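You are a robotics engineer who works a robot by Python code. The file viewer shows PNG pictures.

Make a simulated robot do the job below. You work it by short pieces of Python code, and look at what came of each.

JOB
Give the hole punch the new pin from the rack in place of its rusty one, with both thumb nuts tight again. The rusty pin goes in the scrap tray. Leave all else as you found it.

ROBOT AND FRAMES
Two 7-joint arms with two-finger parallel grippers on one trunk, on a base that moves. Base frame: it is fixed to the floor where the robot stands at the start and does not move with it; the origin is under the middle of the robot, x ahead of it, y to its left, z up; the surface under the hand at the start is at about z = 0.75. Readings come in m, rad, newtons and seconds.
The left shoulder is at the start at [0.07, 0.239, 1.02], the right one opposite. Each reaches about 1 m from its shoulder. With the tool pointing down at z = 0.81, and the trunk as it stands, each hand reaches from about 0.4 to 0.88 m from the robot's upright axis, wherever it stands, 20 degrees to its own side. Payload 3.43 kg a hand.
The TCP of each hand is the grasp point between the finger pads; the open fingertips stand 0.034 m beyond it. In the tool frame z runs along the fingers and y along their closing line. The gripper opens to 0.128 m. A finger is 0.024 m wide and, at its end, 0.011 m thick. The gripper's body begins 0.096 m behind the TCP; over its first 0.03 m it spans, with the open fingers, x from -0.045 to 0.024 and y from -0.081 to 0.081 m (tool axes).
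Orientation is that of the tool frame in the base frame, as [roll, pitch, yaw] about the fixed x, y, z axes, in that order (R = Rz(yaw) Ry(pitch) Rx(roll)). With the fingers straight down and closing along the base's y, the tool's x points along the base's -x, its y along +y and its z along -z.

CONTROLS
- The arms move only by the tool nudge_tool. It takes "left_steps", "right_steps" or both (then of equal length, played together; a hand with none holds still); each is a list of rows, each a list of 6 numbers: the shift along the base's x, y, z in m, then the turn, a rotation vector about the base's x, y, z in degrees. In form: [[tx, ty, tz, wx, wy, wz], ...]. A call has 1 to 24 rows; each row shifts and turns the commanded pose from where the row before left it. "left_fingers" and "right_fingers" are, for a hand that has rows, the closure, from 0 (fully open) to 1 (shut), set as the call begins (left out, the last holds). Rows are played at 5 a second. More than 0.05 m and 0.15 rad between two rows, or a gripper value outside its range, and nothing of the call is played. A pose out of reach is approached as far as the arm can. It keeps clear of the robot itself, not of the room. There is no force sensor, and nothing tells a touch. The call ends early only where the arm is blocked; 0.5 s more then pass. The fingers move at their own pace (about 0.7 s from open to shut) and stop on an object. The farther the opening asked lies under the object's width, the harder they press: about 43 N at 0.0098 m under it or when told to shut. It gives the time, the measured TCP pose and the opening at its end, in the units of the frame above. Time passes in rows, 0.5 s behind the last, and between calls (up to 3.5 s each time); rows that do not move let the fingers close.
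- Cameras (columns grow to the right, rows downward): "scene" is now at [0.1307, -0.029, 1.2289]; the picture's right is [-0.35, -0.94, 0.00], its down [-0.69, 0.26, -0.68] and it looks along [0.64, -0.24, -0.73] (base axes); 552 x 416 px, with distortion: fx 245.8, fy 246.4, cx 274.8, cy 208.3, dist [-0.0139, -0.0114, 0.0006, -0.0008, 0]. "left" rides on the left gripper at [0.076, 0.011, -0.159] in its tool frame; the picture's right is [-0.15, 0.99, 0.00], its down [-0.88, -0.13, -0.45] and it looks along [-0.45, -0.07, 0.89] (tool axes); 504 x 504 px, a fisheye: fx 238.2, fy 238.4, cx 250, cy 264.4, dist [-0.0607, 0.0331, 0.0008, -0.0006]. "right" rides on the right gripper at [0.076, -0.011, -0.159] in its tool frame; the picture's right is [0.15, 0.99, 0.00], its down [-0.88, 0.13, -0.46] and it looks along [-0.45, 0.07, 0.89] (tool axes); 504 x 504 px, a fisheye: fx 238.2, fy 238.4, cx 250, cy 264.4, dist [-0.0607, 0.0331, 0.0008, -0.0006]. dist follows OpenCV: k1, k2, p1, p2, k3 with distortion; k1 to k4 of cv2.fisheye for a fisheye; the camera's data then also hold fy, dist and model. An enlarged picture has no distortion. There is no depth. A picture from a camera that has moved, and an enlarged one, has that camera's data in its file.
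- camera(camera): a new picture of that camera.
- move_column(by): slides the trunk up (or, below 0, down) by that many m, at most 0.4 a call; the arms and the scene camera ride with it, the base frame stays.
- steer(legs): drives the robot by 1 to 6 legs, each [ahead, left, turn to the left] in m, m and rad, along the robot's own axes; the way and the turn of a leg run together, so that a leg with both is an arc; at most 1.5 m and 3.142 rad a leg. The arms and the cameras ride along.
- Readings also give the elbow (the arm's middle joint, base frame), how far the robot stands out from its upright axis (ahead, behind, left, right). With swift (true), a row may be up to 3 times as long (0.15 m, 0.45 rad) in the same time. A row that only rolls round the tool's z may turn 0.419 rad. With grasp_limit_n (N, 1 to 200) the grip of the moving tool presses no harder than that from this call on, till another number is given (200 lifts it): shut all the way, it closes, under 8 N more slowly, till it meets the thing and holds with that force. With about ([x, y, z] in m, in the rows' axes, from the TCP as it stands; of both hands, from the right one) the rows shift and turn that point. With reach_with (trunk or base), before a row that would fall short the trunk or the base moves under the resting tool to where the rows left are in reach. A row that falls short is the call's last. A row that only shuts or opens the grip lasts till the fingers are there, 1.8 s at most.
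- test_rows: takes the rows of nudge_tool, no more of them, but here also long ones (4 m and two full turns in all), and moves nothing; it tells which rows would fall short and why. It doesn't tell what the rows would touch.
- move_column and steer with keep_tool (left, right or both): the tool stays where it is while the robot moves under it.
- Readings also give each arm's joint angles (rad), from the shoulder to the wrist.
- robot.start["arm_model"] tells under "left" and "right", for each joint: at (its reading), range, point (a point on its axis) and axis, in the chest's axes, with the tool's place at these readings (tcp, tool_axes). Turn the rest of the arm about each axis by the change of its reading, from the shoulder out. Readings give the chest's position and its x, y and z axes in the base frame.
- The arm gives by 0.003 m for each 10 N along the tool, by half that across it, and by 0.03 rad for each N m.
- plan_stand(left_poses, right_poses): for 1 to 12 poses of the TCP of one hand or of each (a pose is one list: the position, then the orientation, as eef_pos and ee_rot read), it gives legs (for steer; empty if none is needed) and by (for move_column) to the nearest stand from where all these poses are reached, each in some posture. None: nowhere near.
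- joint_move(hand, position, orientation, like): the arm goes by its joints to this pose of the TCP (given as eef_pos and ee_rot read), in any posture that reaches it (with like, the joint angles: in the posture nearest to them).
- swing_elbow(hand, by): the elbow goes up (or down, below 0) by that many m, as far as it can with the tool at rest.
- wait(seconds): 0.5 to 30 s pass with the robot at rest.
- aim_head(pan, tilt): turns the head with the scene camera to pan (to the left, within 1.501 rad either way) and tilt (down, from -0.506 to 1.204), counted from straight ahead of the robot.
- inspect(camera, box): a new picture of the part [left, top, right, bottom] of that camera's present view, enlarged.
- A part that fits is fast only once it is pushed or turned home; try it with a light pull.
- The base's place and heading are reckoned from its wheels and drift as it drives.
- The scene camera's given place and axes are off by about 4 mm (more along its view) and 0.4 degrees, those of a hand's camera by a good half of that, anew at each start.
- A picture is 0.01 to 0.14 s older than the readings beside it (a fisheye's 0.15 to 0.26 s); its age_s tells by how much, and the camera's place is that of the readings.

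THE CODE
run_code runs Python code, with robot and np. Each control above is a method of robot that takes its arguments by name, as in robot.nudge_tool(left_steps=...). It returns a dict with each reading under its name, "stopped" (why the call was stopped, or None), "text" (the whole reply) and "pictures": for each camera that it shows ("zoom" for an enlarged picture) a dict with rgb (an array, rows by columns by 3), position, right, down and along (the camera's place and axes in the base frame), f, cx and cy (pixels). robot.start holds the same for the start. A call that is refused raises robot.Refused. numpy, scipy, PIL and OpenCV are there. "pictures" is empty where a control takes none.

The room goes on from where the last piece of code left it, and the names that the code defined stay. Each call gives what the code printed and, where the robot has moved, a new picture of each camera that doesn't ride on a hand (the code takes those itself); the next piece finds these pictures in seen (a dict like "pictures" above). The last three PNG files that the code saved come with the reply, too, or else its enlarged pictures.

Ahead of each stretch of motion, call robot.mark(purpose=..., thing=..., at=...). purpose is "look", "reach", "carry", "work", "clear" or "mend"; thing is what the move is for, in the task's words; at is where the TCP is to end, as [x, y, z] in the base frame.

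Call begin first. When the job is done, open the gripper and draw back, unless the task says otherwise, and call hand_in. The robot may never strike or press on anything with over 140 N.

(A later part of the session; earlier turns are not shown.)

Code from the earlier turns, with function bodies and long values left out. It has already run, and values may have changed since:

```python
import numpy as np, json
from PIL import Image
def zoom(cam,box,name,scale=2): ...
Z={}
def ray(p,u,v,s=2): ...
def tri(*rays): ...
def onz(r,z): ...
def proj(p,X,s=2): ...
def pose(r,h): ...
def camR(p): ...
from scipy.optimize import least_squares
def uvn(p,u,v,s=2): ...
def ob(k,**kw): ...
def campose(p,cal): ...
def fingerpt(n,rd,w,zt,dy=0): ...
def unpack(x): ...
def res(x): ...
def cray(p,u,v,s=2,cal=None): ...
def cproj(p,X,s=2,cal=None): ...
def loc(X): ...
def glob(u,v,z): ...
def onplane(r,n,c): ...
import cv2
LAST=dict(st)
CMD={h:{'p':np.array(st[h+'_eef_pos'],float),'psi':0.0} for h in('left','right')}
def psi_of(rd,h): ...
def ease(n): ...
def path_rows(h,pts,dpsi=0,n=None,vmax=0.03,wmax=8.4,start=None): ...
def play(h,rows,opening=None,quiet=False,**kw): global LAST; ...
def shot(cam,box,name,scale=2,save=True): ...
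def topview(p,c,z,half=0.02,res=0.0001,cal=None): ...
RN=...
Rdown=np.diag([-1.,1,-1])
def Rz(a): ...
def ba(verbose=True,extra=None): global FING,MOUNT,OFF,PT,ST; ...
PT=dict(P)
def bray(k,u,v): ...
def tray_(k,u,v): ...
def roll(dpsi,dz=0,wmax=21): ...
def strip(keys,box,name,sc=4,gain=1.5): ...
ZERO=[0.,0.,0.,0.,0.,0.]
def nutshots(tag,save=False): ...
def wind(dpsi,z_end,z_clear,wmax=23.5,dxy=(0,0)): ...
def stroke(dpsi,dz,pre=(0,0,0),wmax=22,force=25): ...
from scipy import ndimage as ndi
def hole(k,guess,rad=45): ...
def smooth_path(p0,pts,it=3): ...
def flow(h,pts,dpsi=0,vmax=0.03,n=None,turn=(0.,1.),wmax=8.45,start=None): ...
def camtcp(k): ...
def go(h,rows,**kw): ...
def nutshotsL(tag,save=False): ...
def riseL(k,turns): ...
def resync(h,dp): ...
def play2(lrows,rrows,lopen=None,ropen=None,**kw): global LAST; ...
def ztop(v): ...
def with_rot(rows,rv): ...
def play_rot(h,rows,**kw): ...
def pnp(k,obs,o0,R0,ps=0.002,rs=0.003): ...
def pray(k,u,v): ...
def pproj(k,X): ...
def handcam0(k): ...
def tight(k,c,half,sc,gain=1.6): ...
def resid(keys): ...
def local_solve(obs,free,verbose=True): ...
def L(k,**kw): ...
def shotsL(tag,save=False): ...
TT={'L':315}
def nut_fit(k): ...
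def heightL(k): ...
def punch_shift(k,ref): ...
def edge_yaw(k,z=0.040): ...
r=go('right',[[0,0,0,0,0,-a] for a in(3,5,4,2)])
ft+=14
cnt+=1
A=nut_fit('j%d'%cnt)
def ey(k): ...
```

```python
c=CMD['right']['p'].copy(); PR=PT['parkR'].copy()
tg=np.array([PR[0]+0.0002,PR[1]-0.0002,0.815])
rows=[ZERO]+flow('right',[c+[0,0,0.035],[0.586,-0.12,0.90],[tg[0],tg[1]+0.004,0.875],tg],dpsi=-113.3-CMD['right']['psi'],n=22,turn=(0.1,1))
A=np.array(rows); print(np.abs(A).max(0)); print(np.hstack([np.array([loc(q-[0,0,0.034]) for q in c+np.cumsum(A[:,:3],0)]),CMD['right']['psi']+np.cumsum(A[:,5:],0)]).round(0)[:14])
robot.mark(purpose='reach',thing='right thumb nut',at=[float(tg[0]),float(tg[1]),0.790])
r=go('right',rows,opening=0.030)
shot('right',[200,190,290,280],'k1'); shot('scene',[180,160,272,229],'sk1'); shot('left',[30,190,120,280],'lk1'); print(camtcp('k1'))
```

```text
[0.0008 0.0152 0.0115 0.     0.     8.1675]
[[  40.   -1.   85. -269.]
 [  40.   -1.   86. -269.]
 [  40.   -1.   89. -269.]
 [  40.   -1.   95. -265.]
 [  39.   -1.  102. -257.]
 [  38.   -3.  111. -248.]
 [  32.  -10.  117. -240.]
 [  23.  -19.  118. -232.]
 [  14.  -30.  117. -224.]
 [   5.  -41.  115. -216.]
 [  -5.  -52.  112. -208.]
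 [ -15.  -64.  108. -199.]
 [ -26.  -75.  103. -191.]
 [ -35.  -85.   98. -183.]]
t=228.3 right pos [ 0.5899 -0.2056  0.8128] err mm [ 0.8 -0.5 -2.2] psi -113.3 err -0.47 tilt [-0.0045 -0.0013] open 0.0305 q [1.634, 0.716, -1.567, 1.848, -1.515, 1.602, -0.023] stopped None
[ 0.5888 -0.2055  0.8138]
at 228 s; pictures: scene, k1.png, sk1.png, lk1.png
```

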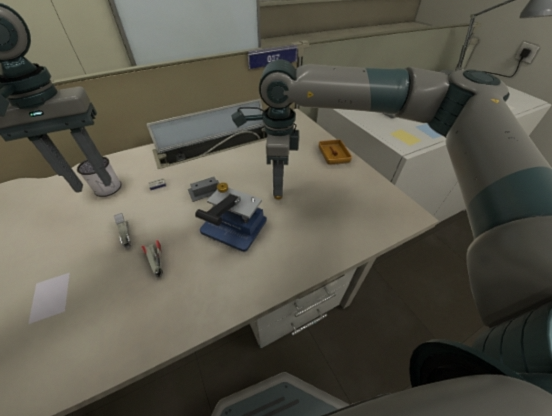

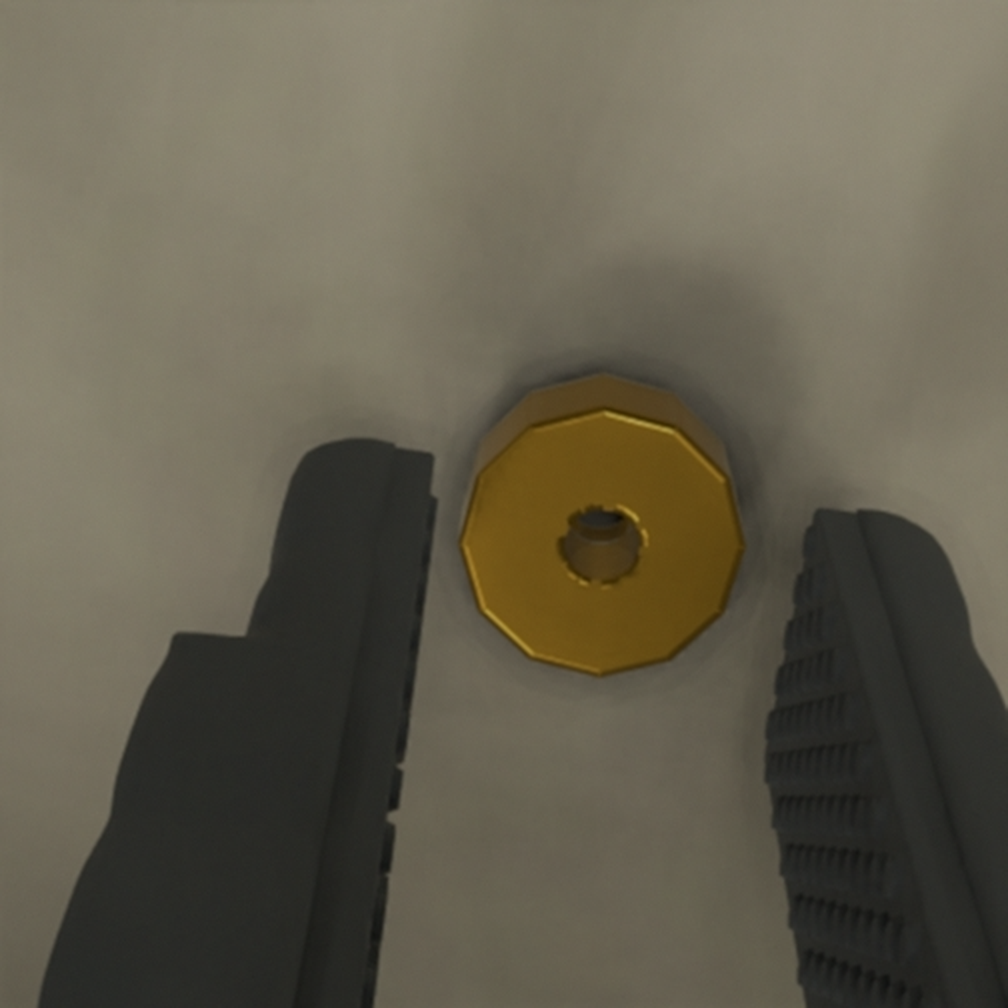

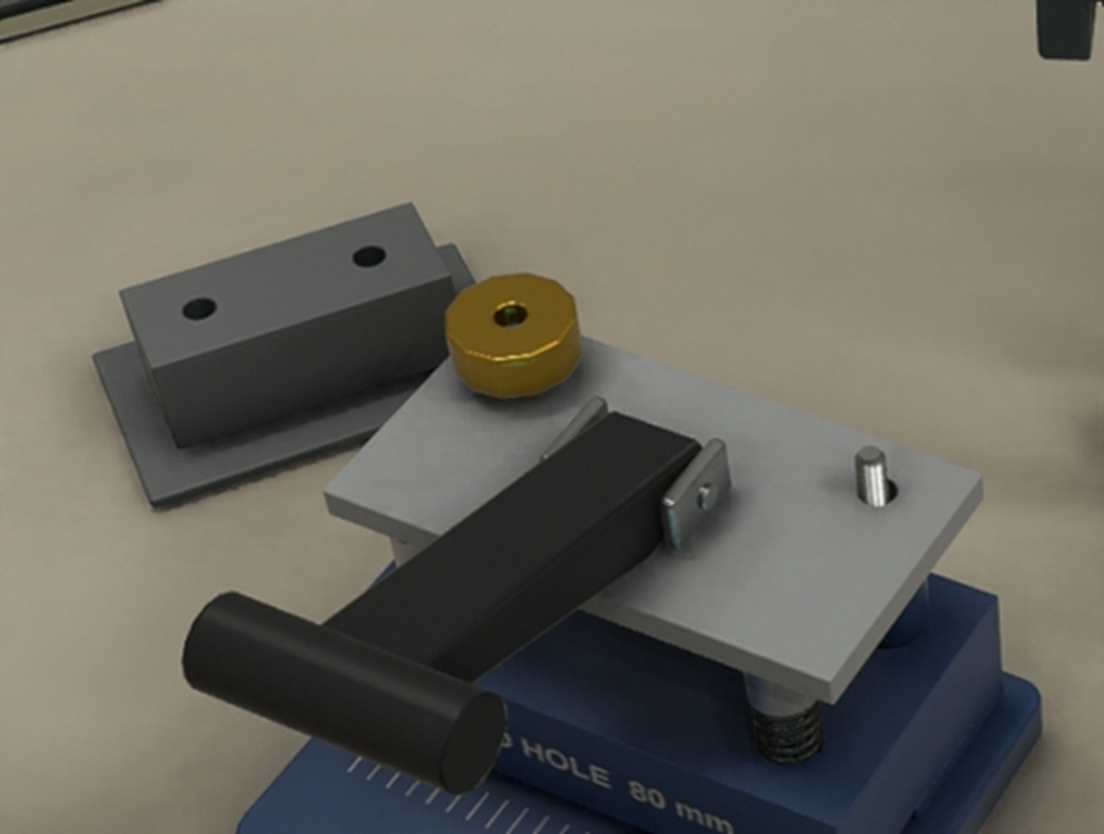

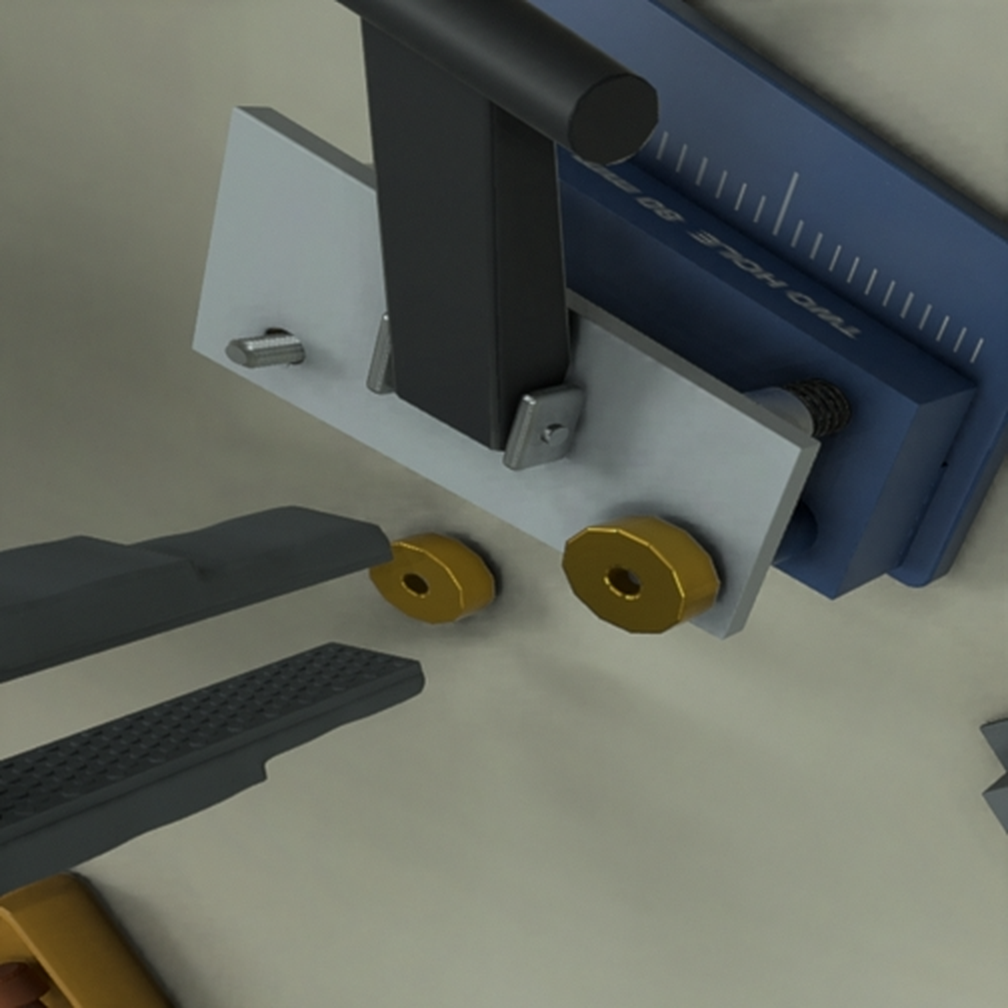

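```python
X=onz(tray_('k1',602,545),0.0497); print(X); t,R=pose(LAST,'right'); d=R@np.array([X[0],X[1],0])
tg=CMD['right']['p']+[d[0],d[1],-0.0238]
r=go('right',flow('right',[tg+[0,0,0.012],tg],n=5))
shot('right',[200,205,290,295],'k2',save=False); A=nut_fit('k2'); print(A)
assert np.abs(A[0]).max()<2.2
r=play('right',[ZERO],opening=0.0,grasp_limit_n=25)
shot('right',[200,205,290,295],'k3',save=False); print(nut_fit('k3'))
c=CMD['right']['p'].copy(); SR=PT['studR'].copy()
tg=np.array([SR[0]+0.0002,SR[1]-0.0002,0.8825])
rows=flow('right',[c+[0,0,0.075],[0.563,-0.168,0.90],[tg[0]+0.003,tg[1]-0.004,0.90],tg],dpsi=57.7-CMD['right']['psi'],n=24,turn=(0.1,1))
print(np.abs(np.array(rows)).max(0))
robot.mark(purpose='carry',thing='right thumb nut',at=[float(tg[0]),float(tg[1]),0.873])
r=go('right',rows)
shot('right',[200,205,290,295],'m1'); shot('scene',[205,170,297,239],'sm1'); shot('left',[30,190,120,280],'lm1'); print(camtcp('m1'),nut_fit('m1'))
```

```text
[ 0.0001 -0.      0.0497]
t=229.6 right pos [ 0.5888 -0.2057  0.7875] err mm [-0.3 -0.7 -3.7] psi -113.3 err -0.47 tilt [-0.0054 -0.0009] open 0.0305 q [1.595, 0.716, -1.58, 1.852, -1.55, 1.574, -0.023] stopped None
(array([1.3, 0.1]), 7.7, 0.11)
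t=230.9 right pos [ 0.5891 -0.2046  0.7875] err mm [ 0.   0.4 -3.7] psi -113.3 err -0.35 tilt [0.0029 0.0053] open 0.0232 q [1.593, 0.723, -1.578, 1.859, -1.555, 1.567, -0.021] stopped None
(array([-0.5, -0. ]), 7.3, 0.08)
[0.007  0.0096 0.0116 0.     0.     8.1043]
t=236.2 right pos [ 0.5249 -0.1166  0.8803] err mm [-0.   0.  -2.2] psi 57.7 err -0.43 tilt [0.0069 0.0003] open 0.0232 q [1.653, 0.562, -1.386, 1.997, -1.421, 1.749, -2.69] stopped None
[ 0.5234 -0.1176  0.8814] (array([-0.6,  0. ]), 7.3, 0.21)
at 236 s; pictures: scene, m1.png, sm1.png, lm1.png
```

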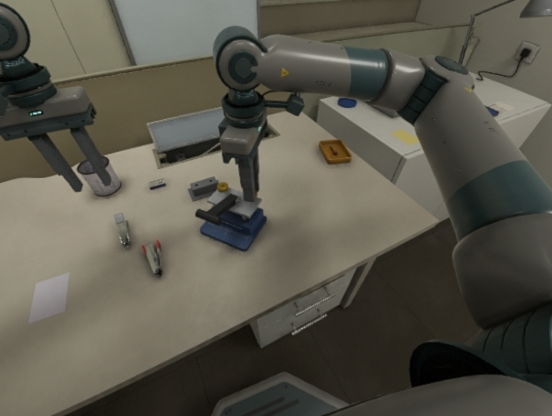

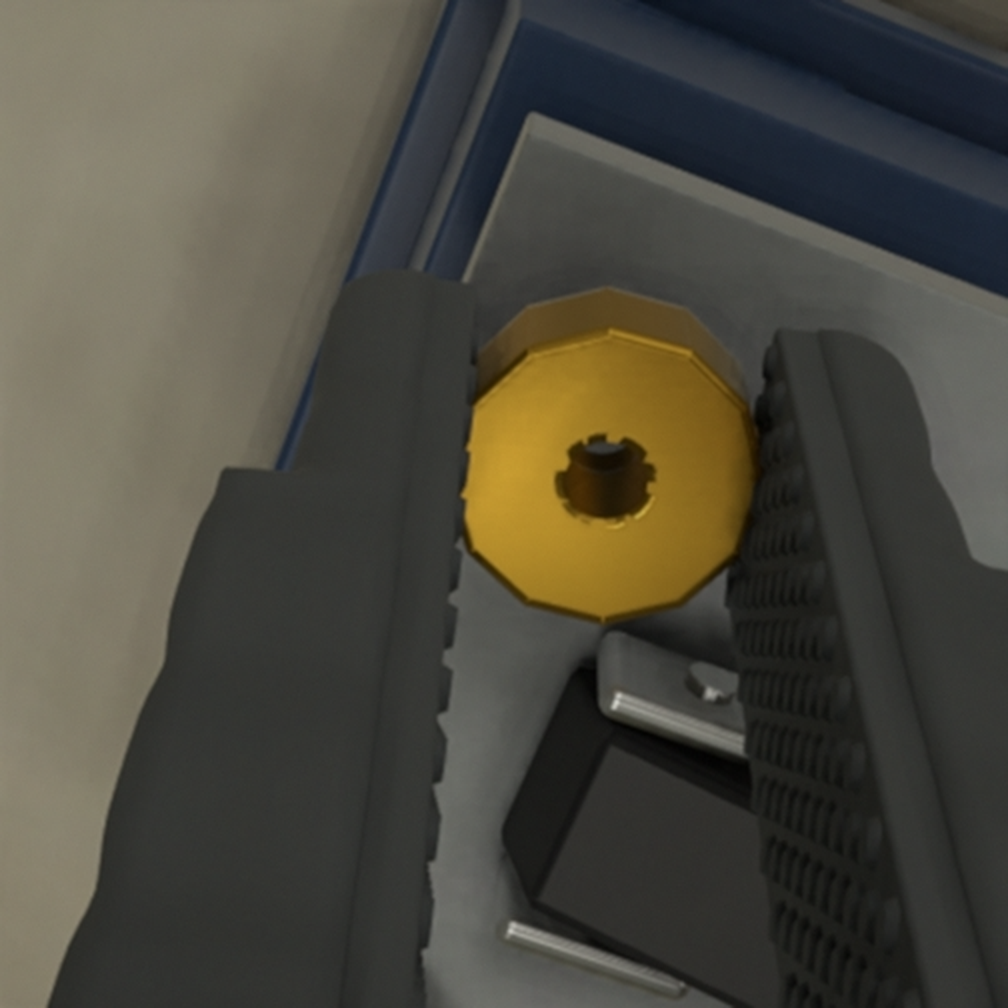

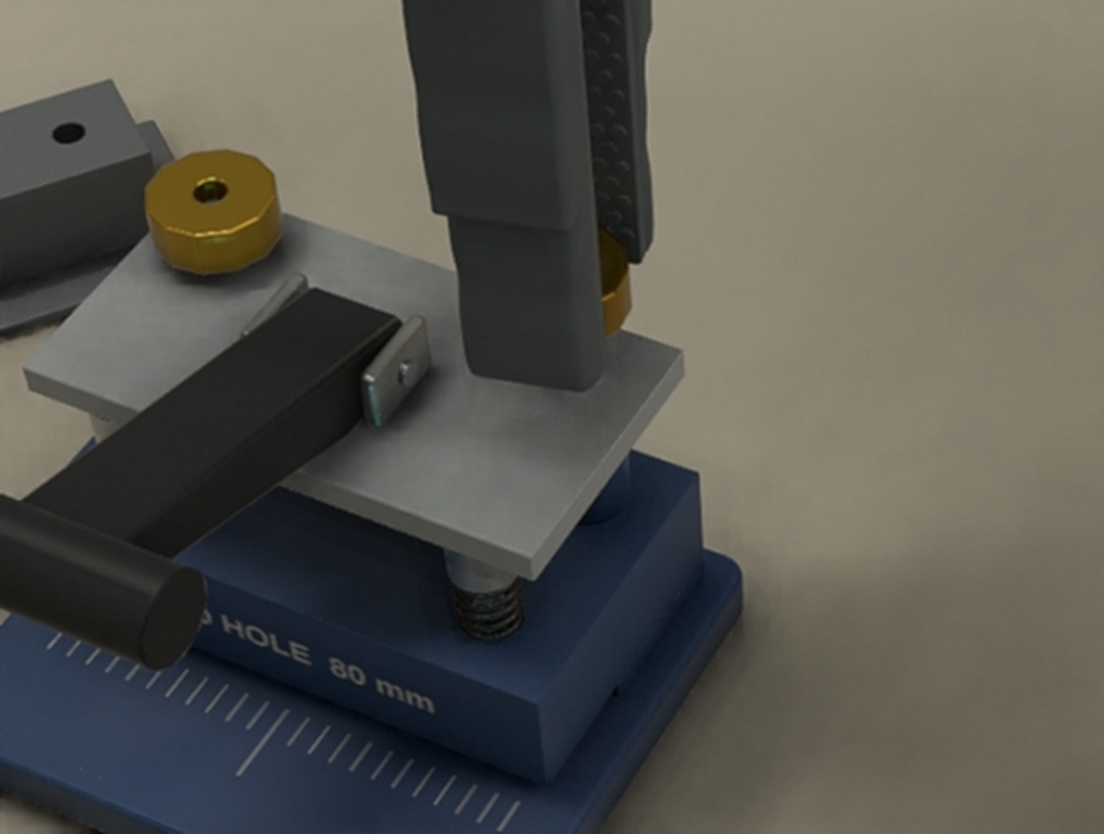

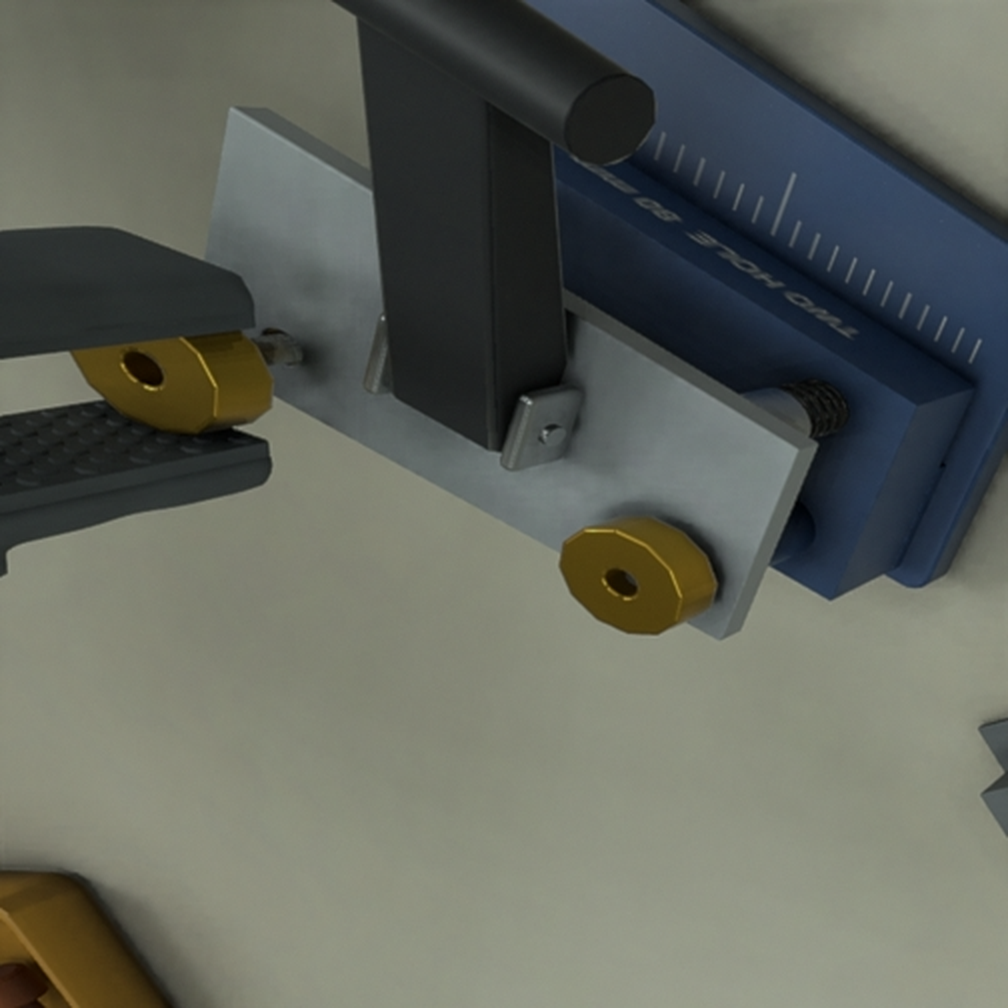

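```python
obs=L('m1',nut=(605,480),pBR=(531,128,3),blBR=(521,22,4))
obs+=L('sm1',nL=(210,191),pBR=(683,351),pFR=(531,558),pFL=(24,370),blFR=(540,705),blBR=(699,474),mid0=(238,775),tickR=(501,829),rackH=(68,132),Fr_pm=(634,263,3))
obs+=L('lm1',nut=(143,370),studR=(236,352),nL=(620,582),pFR=(230,107),pFL=(799,448),pBR=(189,349),mid0=(794,173),blFL=(917,405),blBL=(832,600),tickL=(979,339),Fr_mm=(268,441,3))
S,F=local_solve(obs,dict(nut=PT['studR']+[0,0,0.018],nL=PT['nutL'],pBR=PT['plBR'],pFR=PT['plFR'],pFL=PT['plFL']))
t,R=S['right']; print(t,t-CMD['right']['p'],R[:2,2],'nut',F['nut'],'in tool',R.T@(F['nut']-t),'stud-nut',PT['studR']-F['nut'])
for n in('nL','pBR','pFR','pFL'): print(n,F[n],loc(F[n]).round(1))
print([(z,pproj('lm1',[PT['studR'][0],PT['studR'][1],z]).round(1)) for z in(0.8386,0.843,0.847,F['nut'][2])])
```

```text
rms 0.6 [('lm1', 'studR', [0.4, 2.4])]
[ 0.5243 -0.1156  0.8807] [-0.0007  0.0011 -0.0018] [0.0065 0.0002] nut [ 0.5246 -0.1155  0.8554] in tool [-0.0001 -0.0001  0.0253] stud-nut [ 0.0001 -0.0009 -0.0168]
nL [ 0.5819 -0.0611  0.8432] [39.6 -0.  93. ]
pBR [ 0.5214 -0.1376  0.8287] [-57.1 -12.5  78.5]
pFR [ 0.4811 -0.0952  0.8286] [-56.4  46.   78.4]
pFL [ 0.5615 -0.0183  0.8282] [54.9 44.8 78. ]
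[(0.8386, array([236.6, 356.8])), (0.843, array([212.3, 360.3])), (0.847, array([189.5, 363.6])), (np.float64(0.8553908100956163), array([139.4, 370.8]))]
at 236 s; pictures: none, as the robot has not moved
```

```python
robot.mark(purpose='work',thing='right thumb nut',at=(CMD['right']['p']+[-0.0004,-0.0009,-0.0102]).tolist())
r=go('right',[[-0.0004,-0.0009,-0.0015,0,0,0],[0,0,-0.0022,0,0,0],[0,0,-0.0025,0,0,0],[0,0,-0.0023,0,0,0],[0,0,-0.0017,0,0,0]])
def shotsR(tag,save=False):
    shot('right',[200,205,290,295],'m'+tag,save=save); shot('scene',[205,170,297,239],'sm'+tag,save=save); shot('left',[30,190,120,280],'lm'+tag,save=save)
def heightR(k):
    hh=hole(k,(200,357),rad=45)
    if hh is None: return None
    a=np.array([212.3,355.6]); b=np.array([189.5,358.9]); return round(float((hh-a)@(b-a)/((b-a)@(b-a))*4),2),hh.round(1)
shotsR('2'); print(camtcp('m2'),heightR('lm2'),nut_fit('m2'))
strip(['lm1','lm2'],(60,260,340,460),'c1'); strip(['j2','m1','m2'],(420,260,800,640),'c3',sc=2.3,gain=1.1)
```

```text
t=237.5 right pos [ 0.5258 -0.1183  0.8716] err mm [ 1.3 -0.8 -0.7] psi 57.7 err -0.43 tilt [0.0016 0.0014] open 0.0232 q [1.639, 0.565, -1.393, 1.998, -1.435, 1.74, -2.691] stopped None
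[ 0.5244 -0.1167  0.8717] (5.12, array([183.4, 361.9])) (array([-0.5,  0. ]), 7.4, 0.09)
at 237 s; pictures: scene, c1.png, c3.png
```

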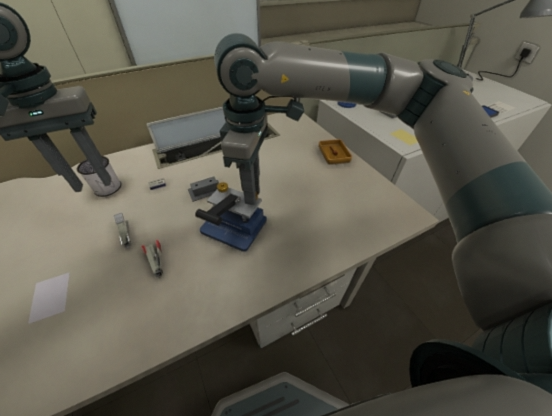

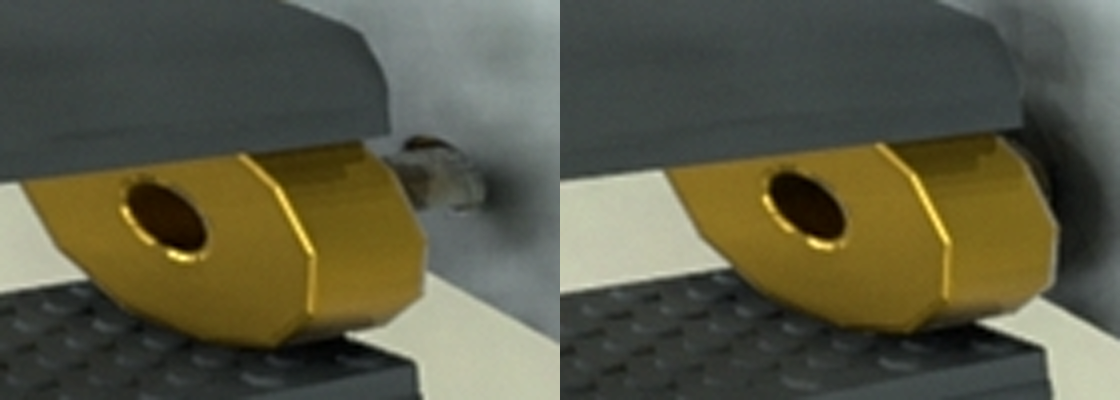

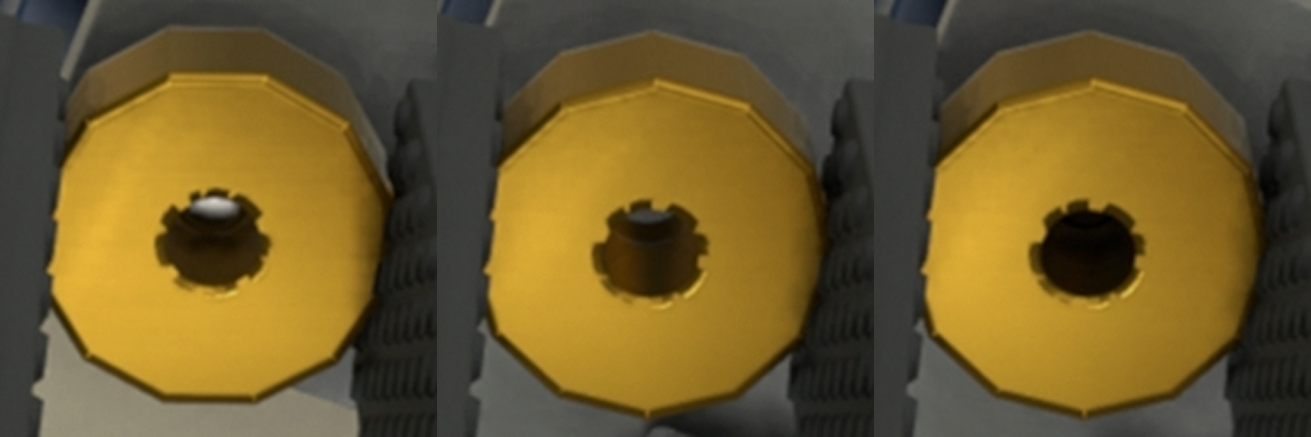

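```python
rows=roll(-315,-0.0006,wmax=20); rows[0][2]-=0.0008
r=play('right',rows); TT['R']=315
shotsR('3'); print(camtcp('m3'),heightR('lm3'),nut_fit('m3'))
strip(['lm2','lm3'],(60,260,340,460),'c1'); strip(['j3','m3'],(420,260,800,640),'c3',sc=2.3,gain=1.6); strip(['sm1','sm3'],(0,120,780,800),'c2',sc=1.6,gain=1.2)
```

```text
t=241.7 right pos [ 0.5252 -0.1177  0.8713] err mm [ 0.7 -0.2  0.4] psi -257.3 err -0.16 tilt [ 0.0037 -0.0002] open 0.0232 q [1.916, 0.567, -1.749, 1.998, -1.307, 1.461, 2.742] stopped None
[ 0.5242 -0.1191  0.8711] (2.98, array([195.6, 359.8])) (array([-0.4,  0. ]), 7.5, 0.09)
at 242 s; pictures: scene, c1.png, c3.png, c2.png
```

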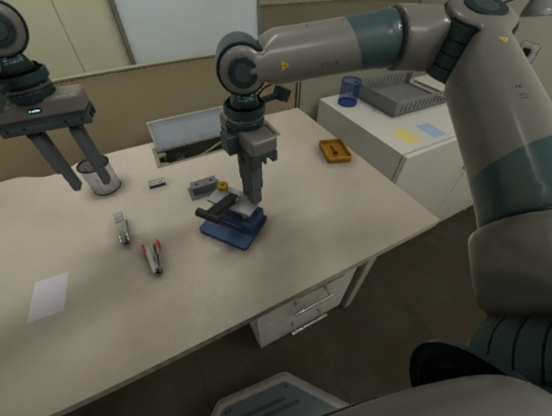

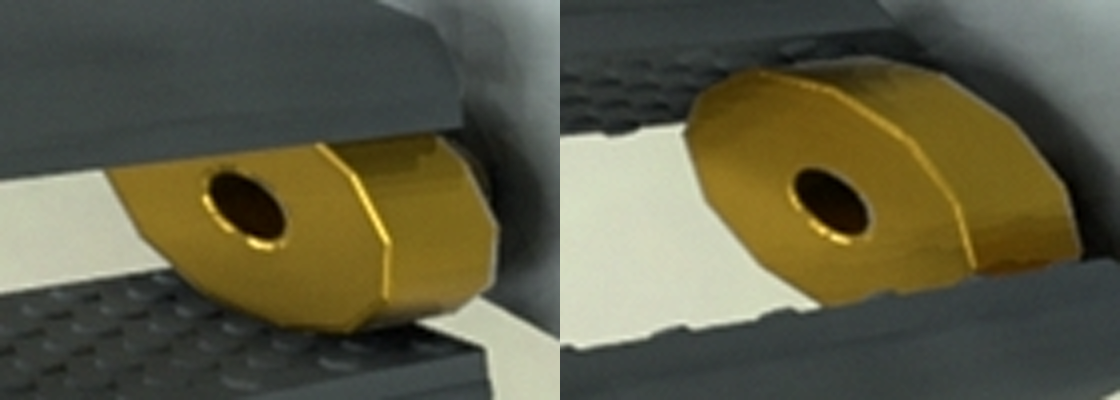

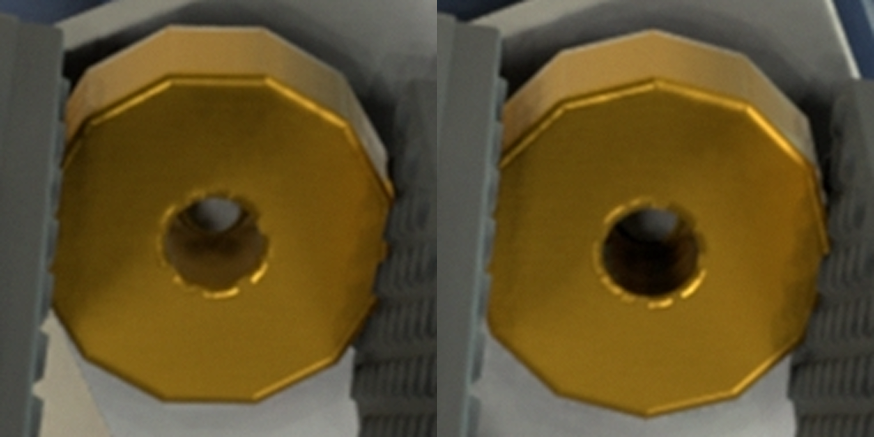

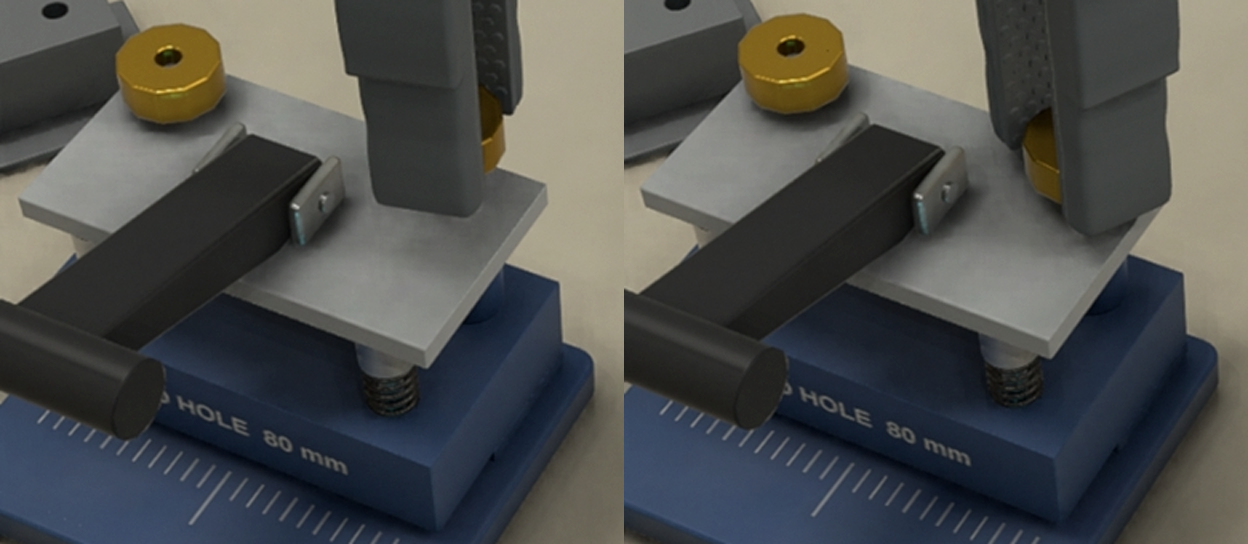

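```python
cnt=3; c=CMD['right']['p']; dxy=np.zeros(2)
robot.mark(purpose='work',thing='right thumb nut',at=[float(c[0]),float(c[1]),0.869])
for i in range(3):
    top=0.8473-TT['R']/360*0.001
    r=play('right',wind(315,top+0.0275,0.8795,dxy=(0,0.0005) if i==0 else(0,0)),opening=0.031,quiet=True)
    if r['stopped']: break
    shot('right',[200,205,290,295],'mw',save=False); a0=nut_fit('mw')
    pre=Rz(CMD['right']['psi'])@Rdown@np.array([a0[0][0],a0[0][1],0])/1000*0.5
    if np.linalg.norm(pre)>0.0015: print('off',a0); break
    r=stroke(-315,-0.0011,pre=pre); TT['R']+=315; cnt+=1; shotsR(str(cnt)); a1=nut_fit('m%d'%cnt); hgt=heightR('lm%d'%cnt)
    print('turns',round(TT['R']/360,2),'height',hgt,a0,a1)
    if r['stopped'] or abs((a1[1]-a0[1]+15)%30-15)>3 or r['right_opening']>0.024 or hgt is None or abs(hgt[0]-(4.0-TT['R']/360))>0.9: break
strip(['lm3','lm%d'%cnt],(60,260,340,460),'c1'); strip(['m3','m%d'%cnt],(420,260,800,640),'c3',sc=2.3,gain=1.6); strip(['sm3','sm%d'%cnt],(0,120,780,800),'c2',sc=1.6,gain=1.2)
```

```text
t=250.9 right pos [ 0.5247 -0.1161  0.8722] err mm [-0.   1.5 -0.6] psi -257.3 err -0.74 tilt [ 0.0037 -0.0002] open 0.0234 q [1.887, 0.571, -1.716, 2.002, -1.325, 1.485, 2.763] stopped None
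turns 1.75 height (2.33, array([199.1, 358. ])) (array([ 0.7, -0.9]), 21.7, 0.12) (array([ 0.3, -0.1]), 22.6, 0.14)
t=259.9 right pos [ 0.5247 -0.1171  0.8703] err mm [-0.2  0.3 -1.7] psi -257.3 err -0.74 tilt [ 0.0024 -0.0036] open 0.0234 q [1.909, 0.564, -1.758, 2.0, -1.318, 1.454, 2.756] stopped None
turns 2.62 height (0.96, array([207.1, 358.1])) (array([-0.6, -0.1]), 7.7, 0.12) (array([-0.2, -0.1]), 7.9, 0.1)
t=268.8 right pos [ 0.5242 -0.1176  0.869 ] err mm [-0.7  0.1 -2.1] psi -257.3 err -0.45 tilt [0.0033 0.0017] open 0.0234 q [1.874, 0.571, -1.717, 2.002, -1.337, 1.484, 2.761] stopped None
turns 3.5 height (0.54, array([209.4, 357.4])) (array([ 0.6, -0.2]), 21.8, 0.13) (array([ 0.1, -0. ]), 23.0, 0.13)
at 269 s; pictures: scene, c1.png, c3.png, c2.png
```

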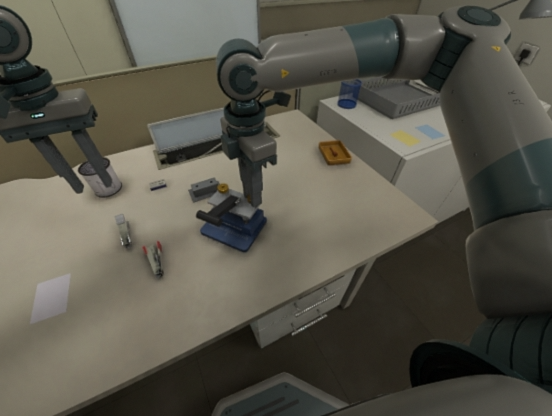

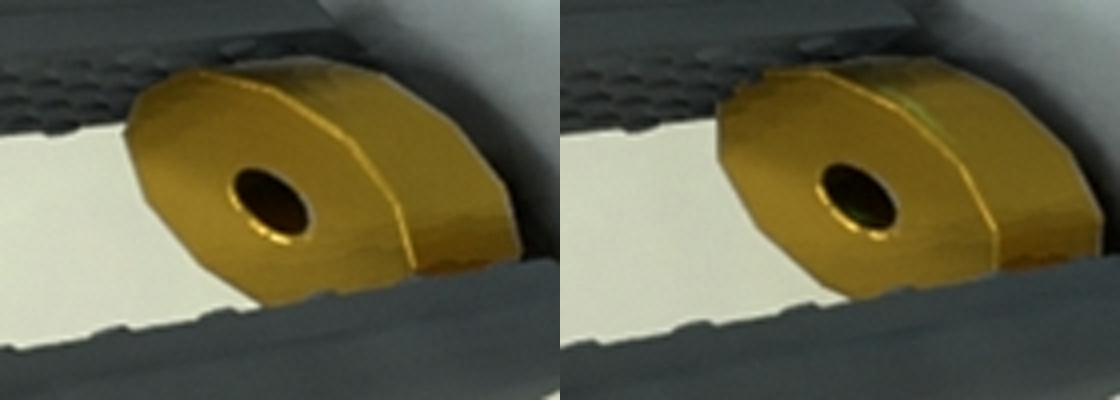

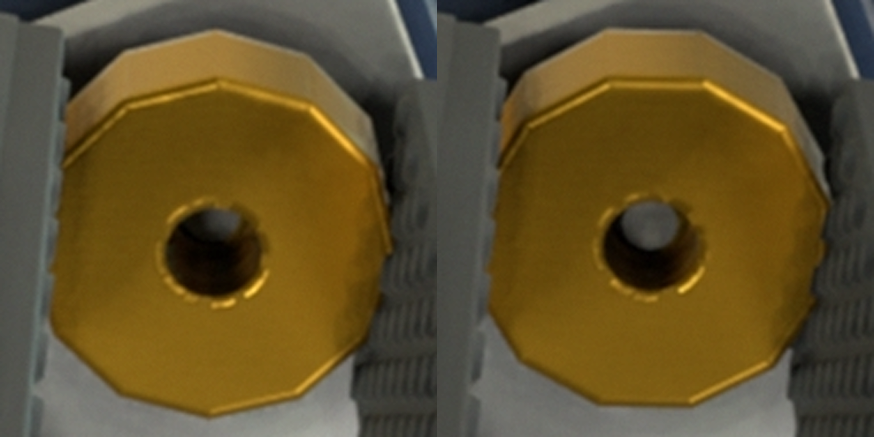

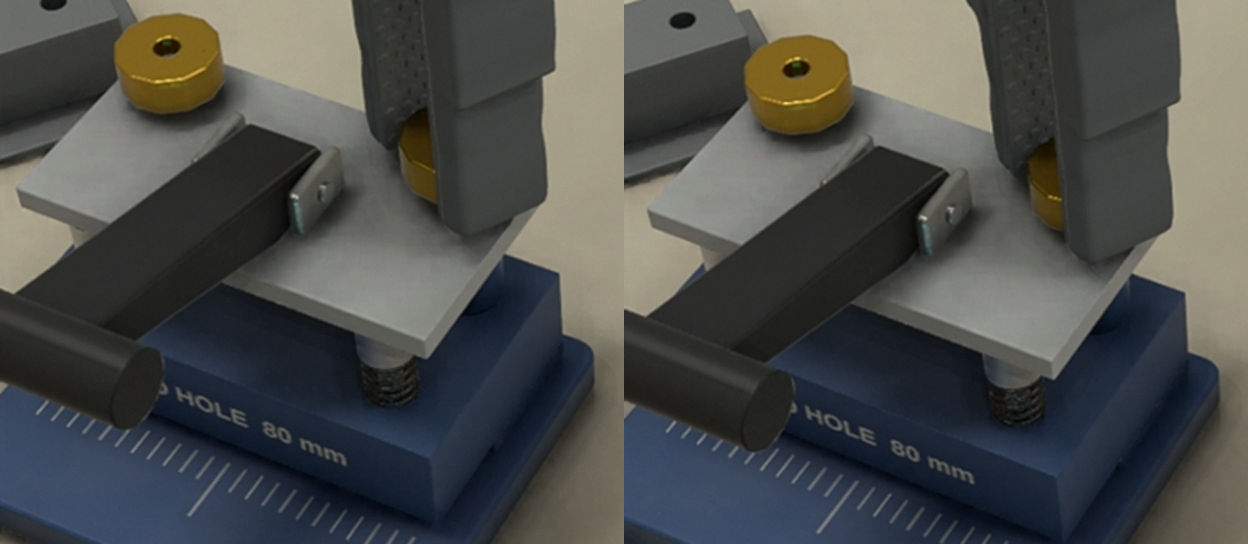

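```python
r=play('right',wind(315,0.8438+0.0275,0.8795),opening=0.031,quiet=True)
shot('right',[200,205,290,295],'mw',save=False); A0=nut_fit('mw'); print(A0)
pre=Rz(CMD['right']['psi'])@Rdown@np.array([A0[0][0],A0[0][1],0])/1000*0.5
rows=[ZERO]+[[0,0,-0.00005,0,0,-a] for a in(5,11,17,21,21,21,21,19,16,13,10,8,7,5)]; rows[1][0]+=float(pre[0]); rows[1][1]+=float(pre[1])
r=play('right',rows,opening=0.0,grasp_limit_n=25); ft=195; cnt+=1; shotsR(str(cnt)); A=nut_fit('m%d'%cnt); print(ft,A,heightR('lm%d'%cnt),ey('m%d'%cnt))
REF=7.5
while ft<300 and abs((A[1]-REF+15)%30-15)<2.0 and r['right_opening']<0.0238 and not r['stopped']:
    r=go('right',[[0,0,0,0,0,-a] for a in(6,8,8,5)]); ft+=27; cnt+=1; shotsR(str(cnt)); A=nut_fit('m%d'%cnt); print(ft,A,heightR('lm%d'%cnt),ey('m%d'%cnt))
strip(['lm6','lm%d'%cnt],(60,260,340,460),'c1'); strip(['mw','m7','m%d'%cnt],(420,260,800,640),'c3',sc=2.3,gain=1.3); strip(['sm6','sm%d'%cnt],(0,120,780,800),'c2',sc=1.6,gain=1.2)
```

```text
(array([-0.2, -0.5]), 7.0, 0.14)
t=277.1 right pos [ 0.525  -0.1177  0.87  ] err mm [-0.1  0.  -0.6] psi -137.3 err 0.16 tilt [-0.0067  0.0028] open 0.0234 q [1.721, 0.578, -1.52, 1.997, -1.4, 1.635, 0.679] stopped None
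195 (array([ 0.2, -0.2]), 8.3, 0.15) None 0.37
t=278.4 right pos [ 0.5248 -0.1179  0.87  ] err mm [-0.3 -0.2 -0.6] psi -164.3 err -0.00 tilt [-0.0021  0.0073] open 0.0234 q [1.761, 0.579, -1.56, 2.0, -1.382, 1.6, 1.15] stopped None
222 (array([ 0.4, -0.1]), 8.0, 0.11) None 0.6
t=279.6 right pos [ 0.5247 -0.1178  0.8699] err mm [-0.4 -0.1 -0.7] psi -191.3 err 0.30 tilt [0.0046 0.0028] open 0.0234 q [1.778, 0.579, -1.583, 2.004, -1.379, 1.587, 1.616] stopped None
249 (array([ 0.3, -0.1]), 7.1, 0.13) None 1.86
t=280.9 right pos [ 0.5248 -0.1178  0.8698] err mm [-0.3 -0.1 -0.8] psi -218.3 err 0.31 tilt [0.0018 0.0006] open 0.0234 q [1.798, 0.576, -1.618, 2.0, -1.372, 1.56, 2.082] stopped None
276 (array([ 0.3, -0.1]), 6.1, 0.12) None 2.38
t=282.2 right pos [ 0.525  -0.118   0.8696] err mm [-0.1 -0.3 -1. ] psi -245.3 err 0.73 tilt [-0.0019 -0.002 ] open 0.0235 q [1.831, 0.572, -1.658, 1.995, -1.349, 1.532, 2.536] stopped None
303 (array([ 0. , -0.1]), 5.0, 0.15) (-0.79, array([217.2, 358. ])) 2.16
at 282 s; pictures: scene, c1.png, c3.png, c2.png
```

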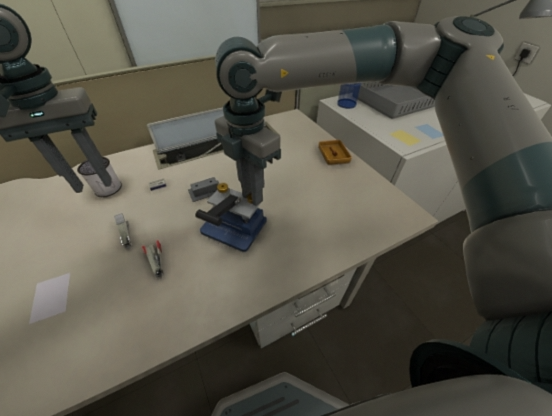

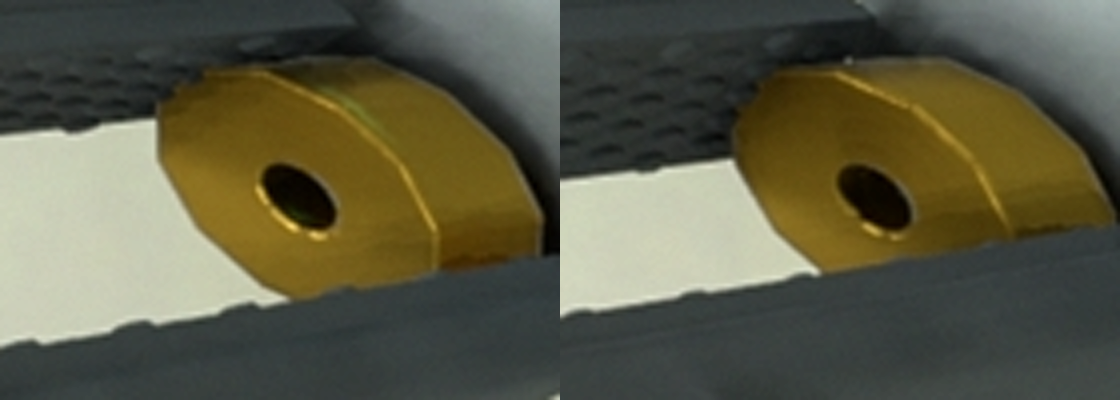

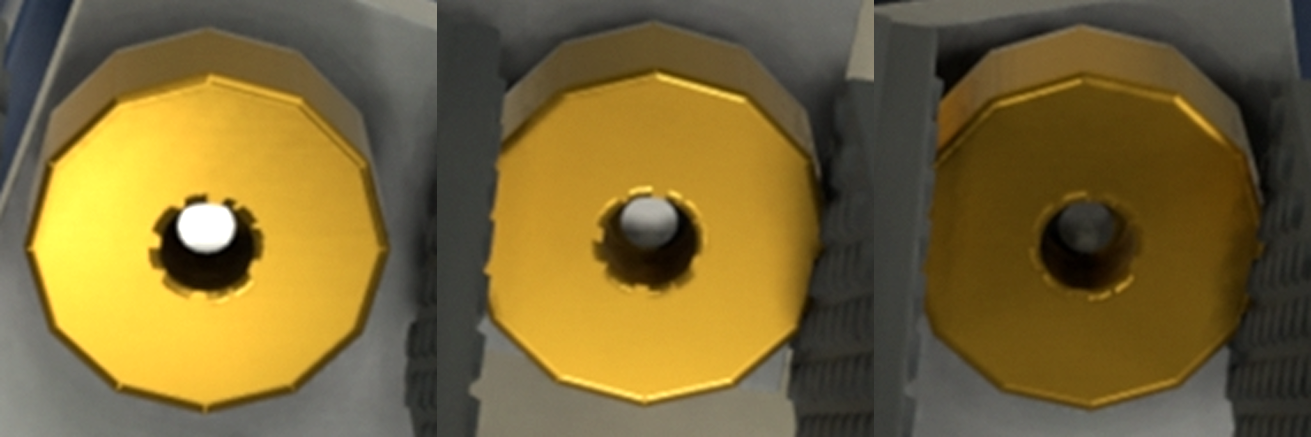

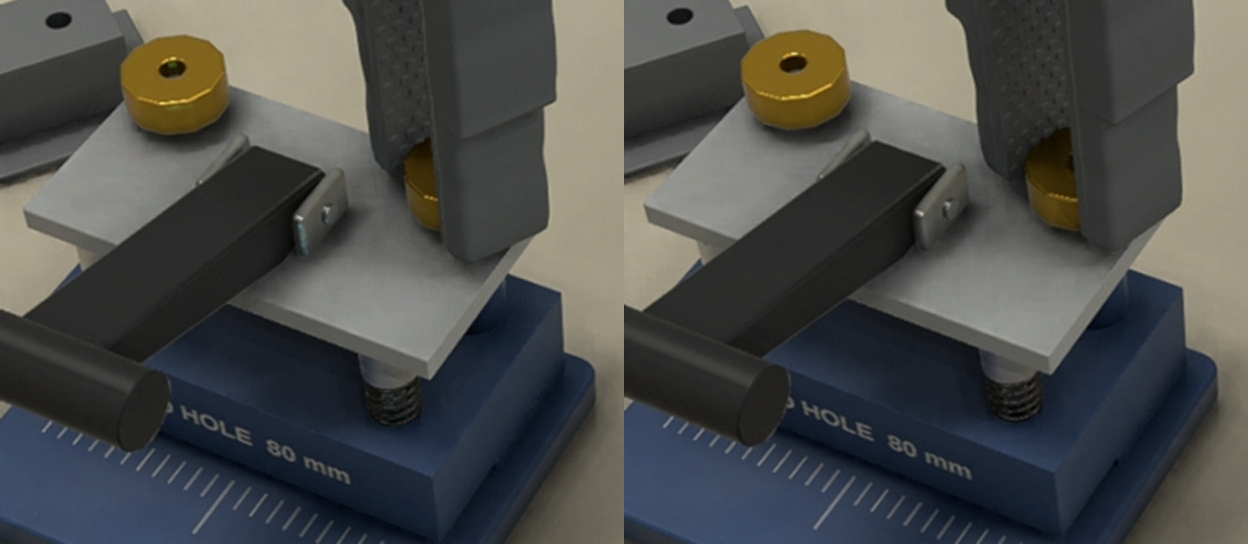

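```python
r=go('right',[[0,0,0,0,0,-a] for a in(4,7,6,4,2)]); ft+=23; cnt+=1; shotsR(str(cnt)); A=nut_fit('m%d'%cnt); print(ft,A,heightR('lm%d'%cnt),ey('m%d'%cnt))
strip(['m%d'%(cnt-1),'m%d'%cnt],(420,260,800,640),'c3',sc=2.3,gain=1.6); strip(['sm%d'%(cnt-1),'sm%d'%cnt],(0,120,780,800),'c2',sc=1.6,gain=1.2)
```

```text
t=283.7 right pos [ 0.5248 -0.1191  0.8704] err mm [-0.3 -1.4 -0.2] psi -268.3 err -0.11 tilt [-0.0026 -0.0011] open 0.0251 q [1.848, 0.572, -1.682, 1.997, -1.344, 1.513, 2.948] stopped None
326 (array([-0.4, -0. ]), 15.3, 0.07) (-0.69, array([216.6, 357.4])) 1.54
at 284 s; pictures: scene, c3.png, c2.png
```

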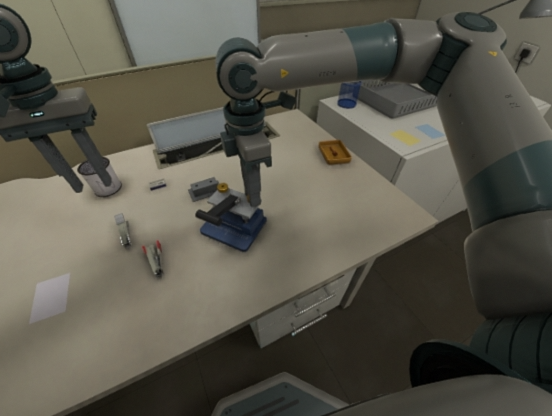

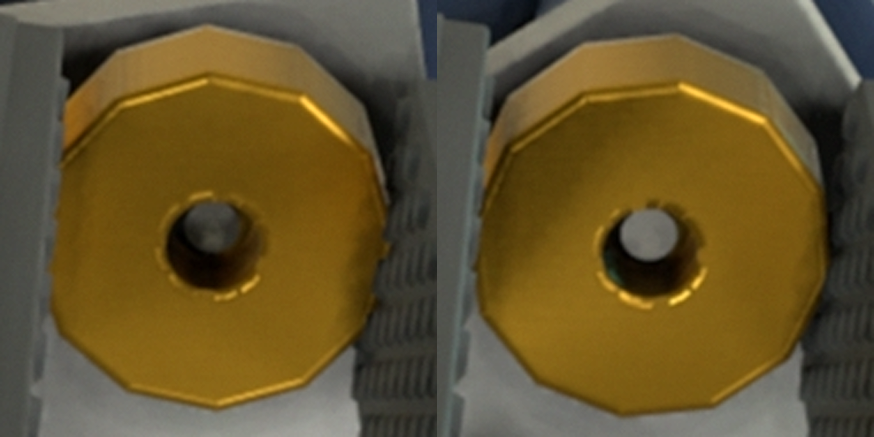

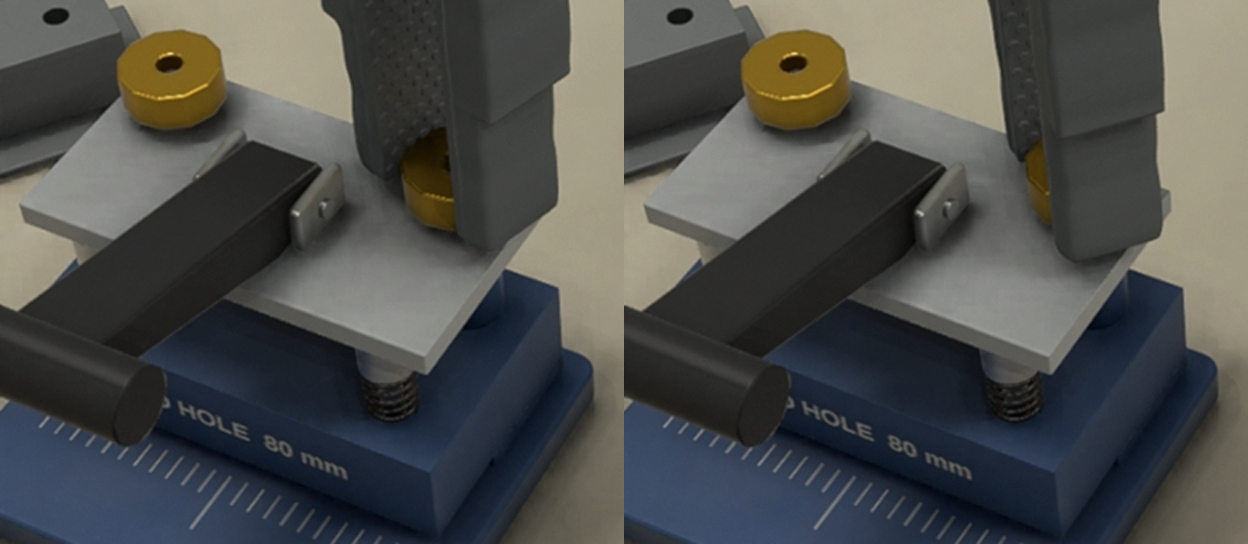

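```python
def nut_fit2(k):
    p=Z[k]; o,Rm=MOUNT['right']; z=0.0265
    g=np.arange(-0.018,0.018,0.00005); xx,yy=np.meshgrid(g,g); q=(np.stack([xx,yy,np.full_like(xx,z)],-1)-o)@Rm
    im=cv2.remap(p['rgb'],(p['cx']+p['f']*q[...,0]/q[...,2]).astype('f4'),(p['cy']+p['f']*q[...,1]/q[...,2]).astype('f4'),cv2.INTER_CUBIC).astype(float)
    c=nut_fit(k)[0]; X=xx*1000; Y=yy*1000
    b=ndi.gaussian_filter(im[...,2],2); near=np.hypot(X-c[0]-1,Y-c[1])<3.4
    hi=np.percentile(b[near],85); lo=np.percentile(b[near],10); m=near&(b>(hi+lo)/2); lab,n=ndi.label(m); m=lab==(np.argmax(np.bincount(lab.ravel())[1:])+1)
    cs=max(cv2.findContours(m.astype('u1'),cv2.RETR_EXTERNAL,cv2.CHAIN_APPROX_NONE)[0],key=len)[:,0,:]/20-18
    e=cs[cs[:,0]<cs[:,0].min()+2.4]
    s=least_squares(lambda x:np.linalg.norm(e-x[:2],axis=1)-x[2],[c[0]+1.4,c[1],2.0]).x
    # the hole's chamfer ring gives the nut's centre in the same picture
    return im,c,s
ims=[]
for k in('a2','a3','m11','m12','b2','j11','j12','j13'):
    im,c,s=nut_fit2(k); print(k,'nut',c,'stud',s.round(2),'depth mm',round((s[0]-c[0])/np.tan(np.radians(22.3)),2))
    i0=int((c[0]+18)*20); j0=int((c[1]+18)*20); ims.append(np.clip(im[j0-100:j0+100,i0-100:i0+100]*1.8,0,255).astype('u1'))
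Image.fromarray(np.vstack([np.hstack(ims[:4]),np.hstack(ims[4:])])).resize((1200,600),Image.LANCZOS).save('c1.png')
```

```text
a2 nut [ 1.5 -0.3] stud [ 2.91 -0.65  1.95] depth mm 3.44
a3 nut [-0.2 -0.1] stud [ 1.3  -0.39  1.81] depth mm 3.67
m11 nut [ 0.  -0.1] stud [ 1.47 -0.23  1.83] depth mm 3.59
m12 nut [-0.4 -0. ] stud [ 0.84 -0.32  1.97] depth mm 3.02
b2 nut [1.5 0.2] stud [ 2.8  -0.09  1.83] depth mm 3.17
j11 nut [-0.2  0. ] stud [ 1.06 -0.37  1.53] depth mm 3.08
j12 nut [-0.1  0.1] stud [ 1.26 -0.24  1.96] depth mm 3.31
j13 nut [1.1 0. ] stud [ 2.42 -0.27  1.98] depth mm 3.21
at 284 s; pictures: c1.png
```

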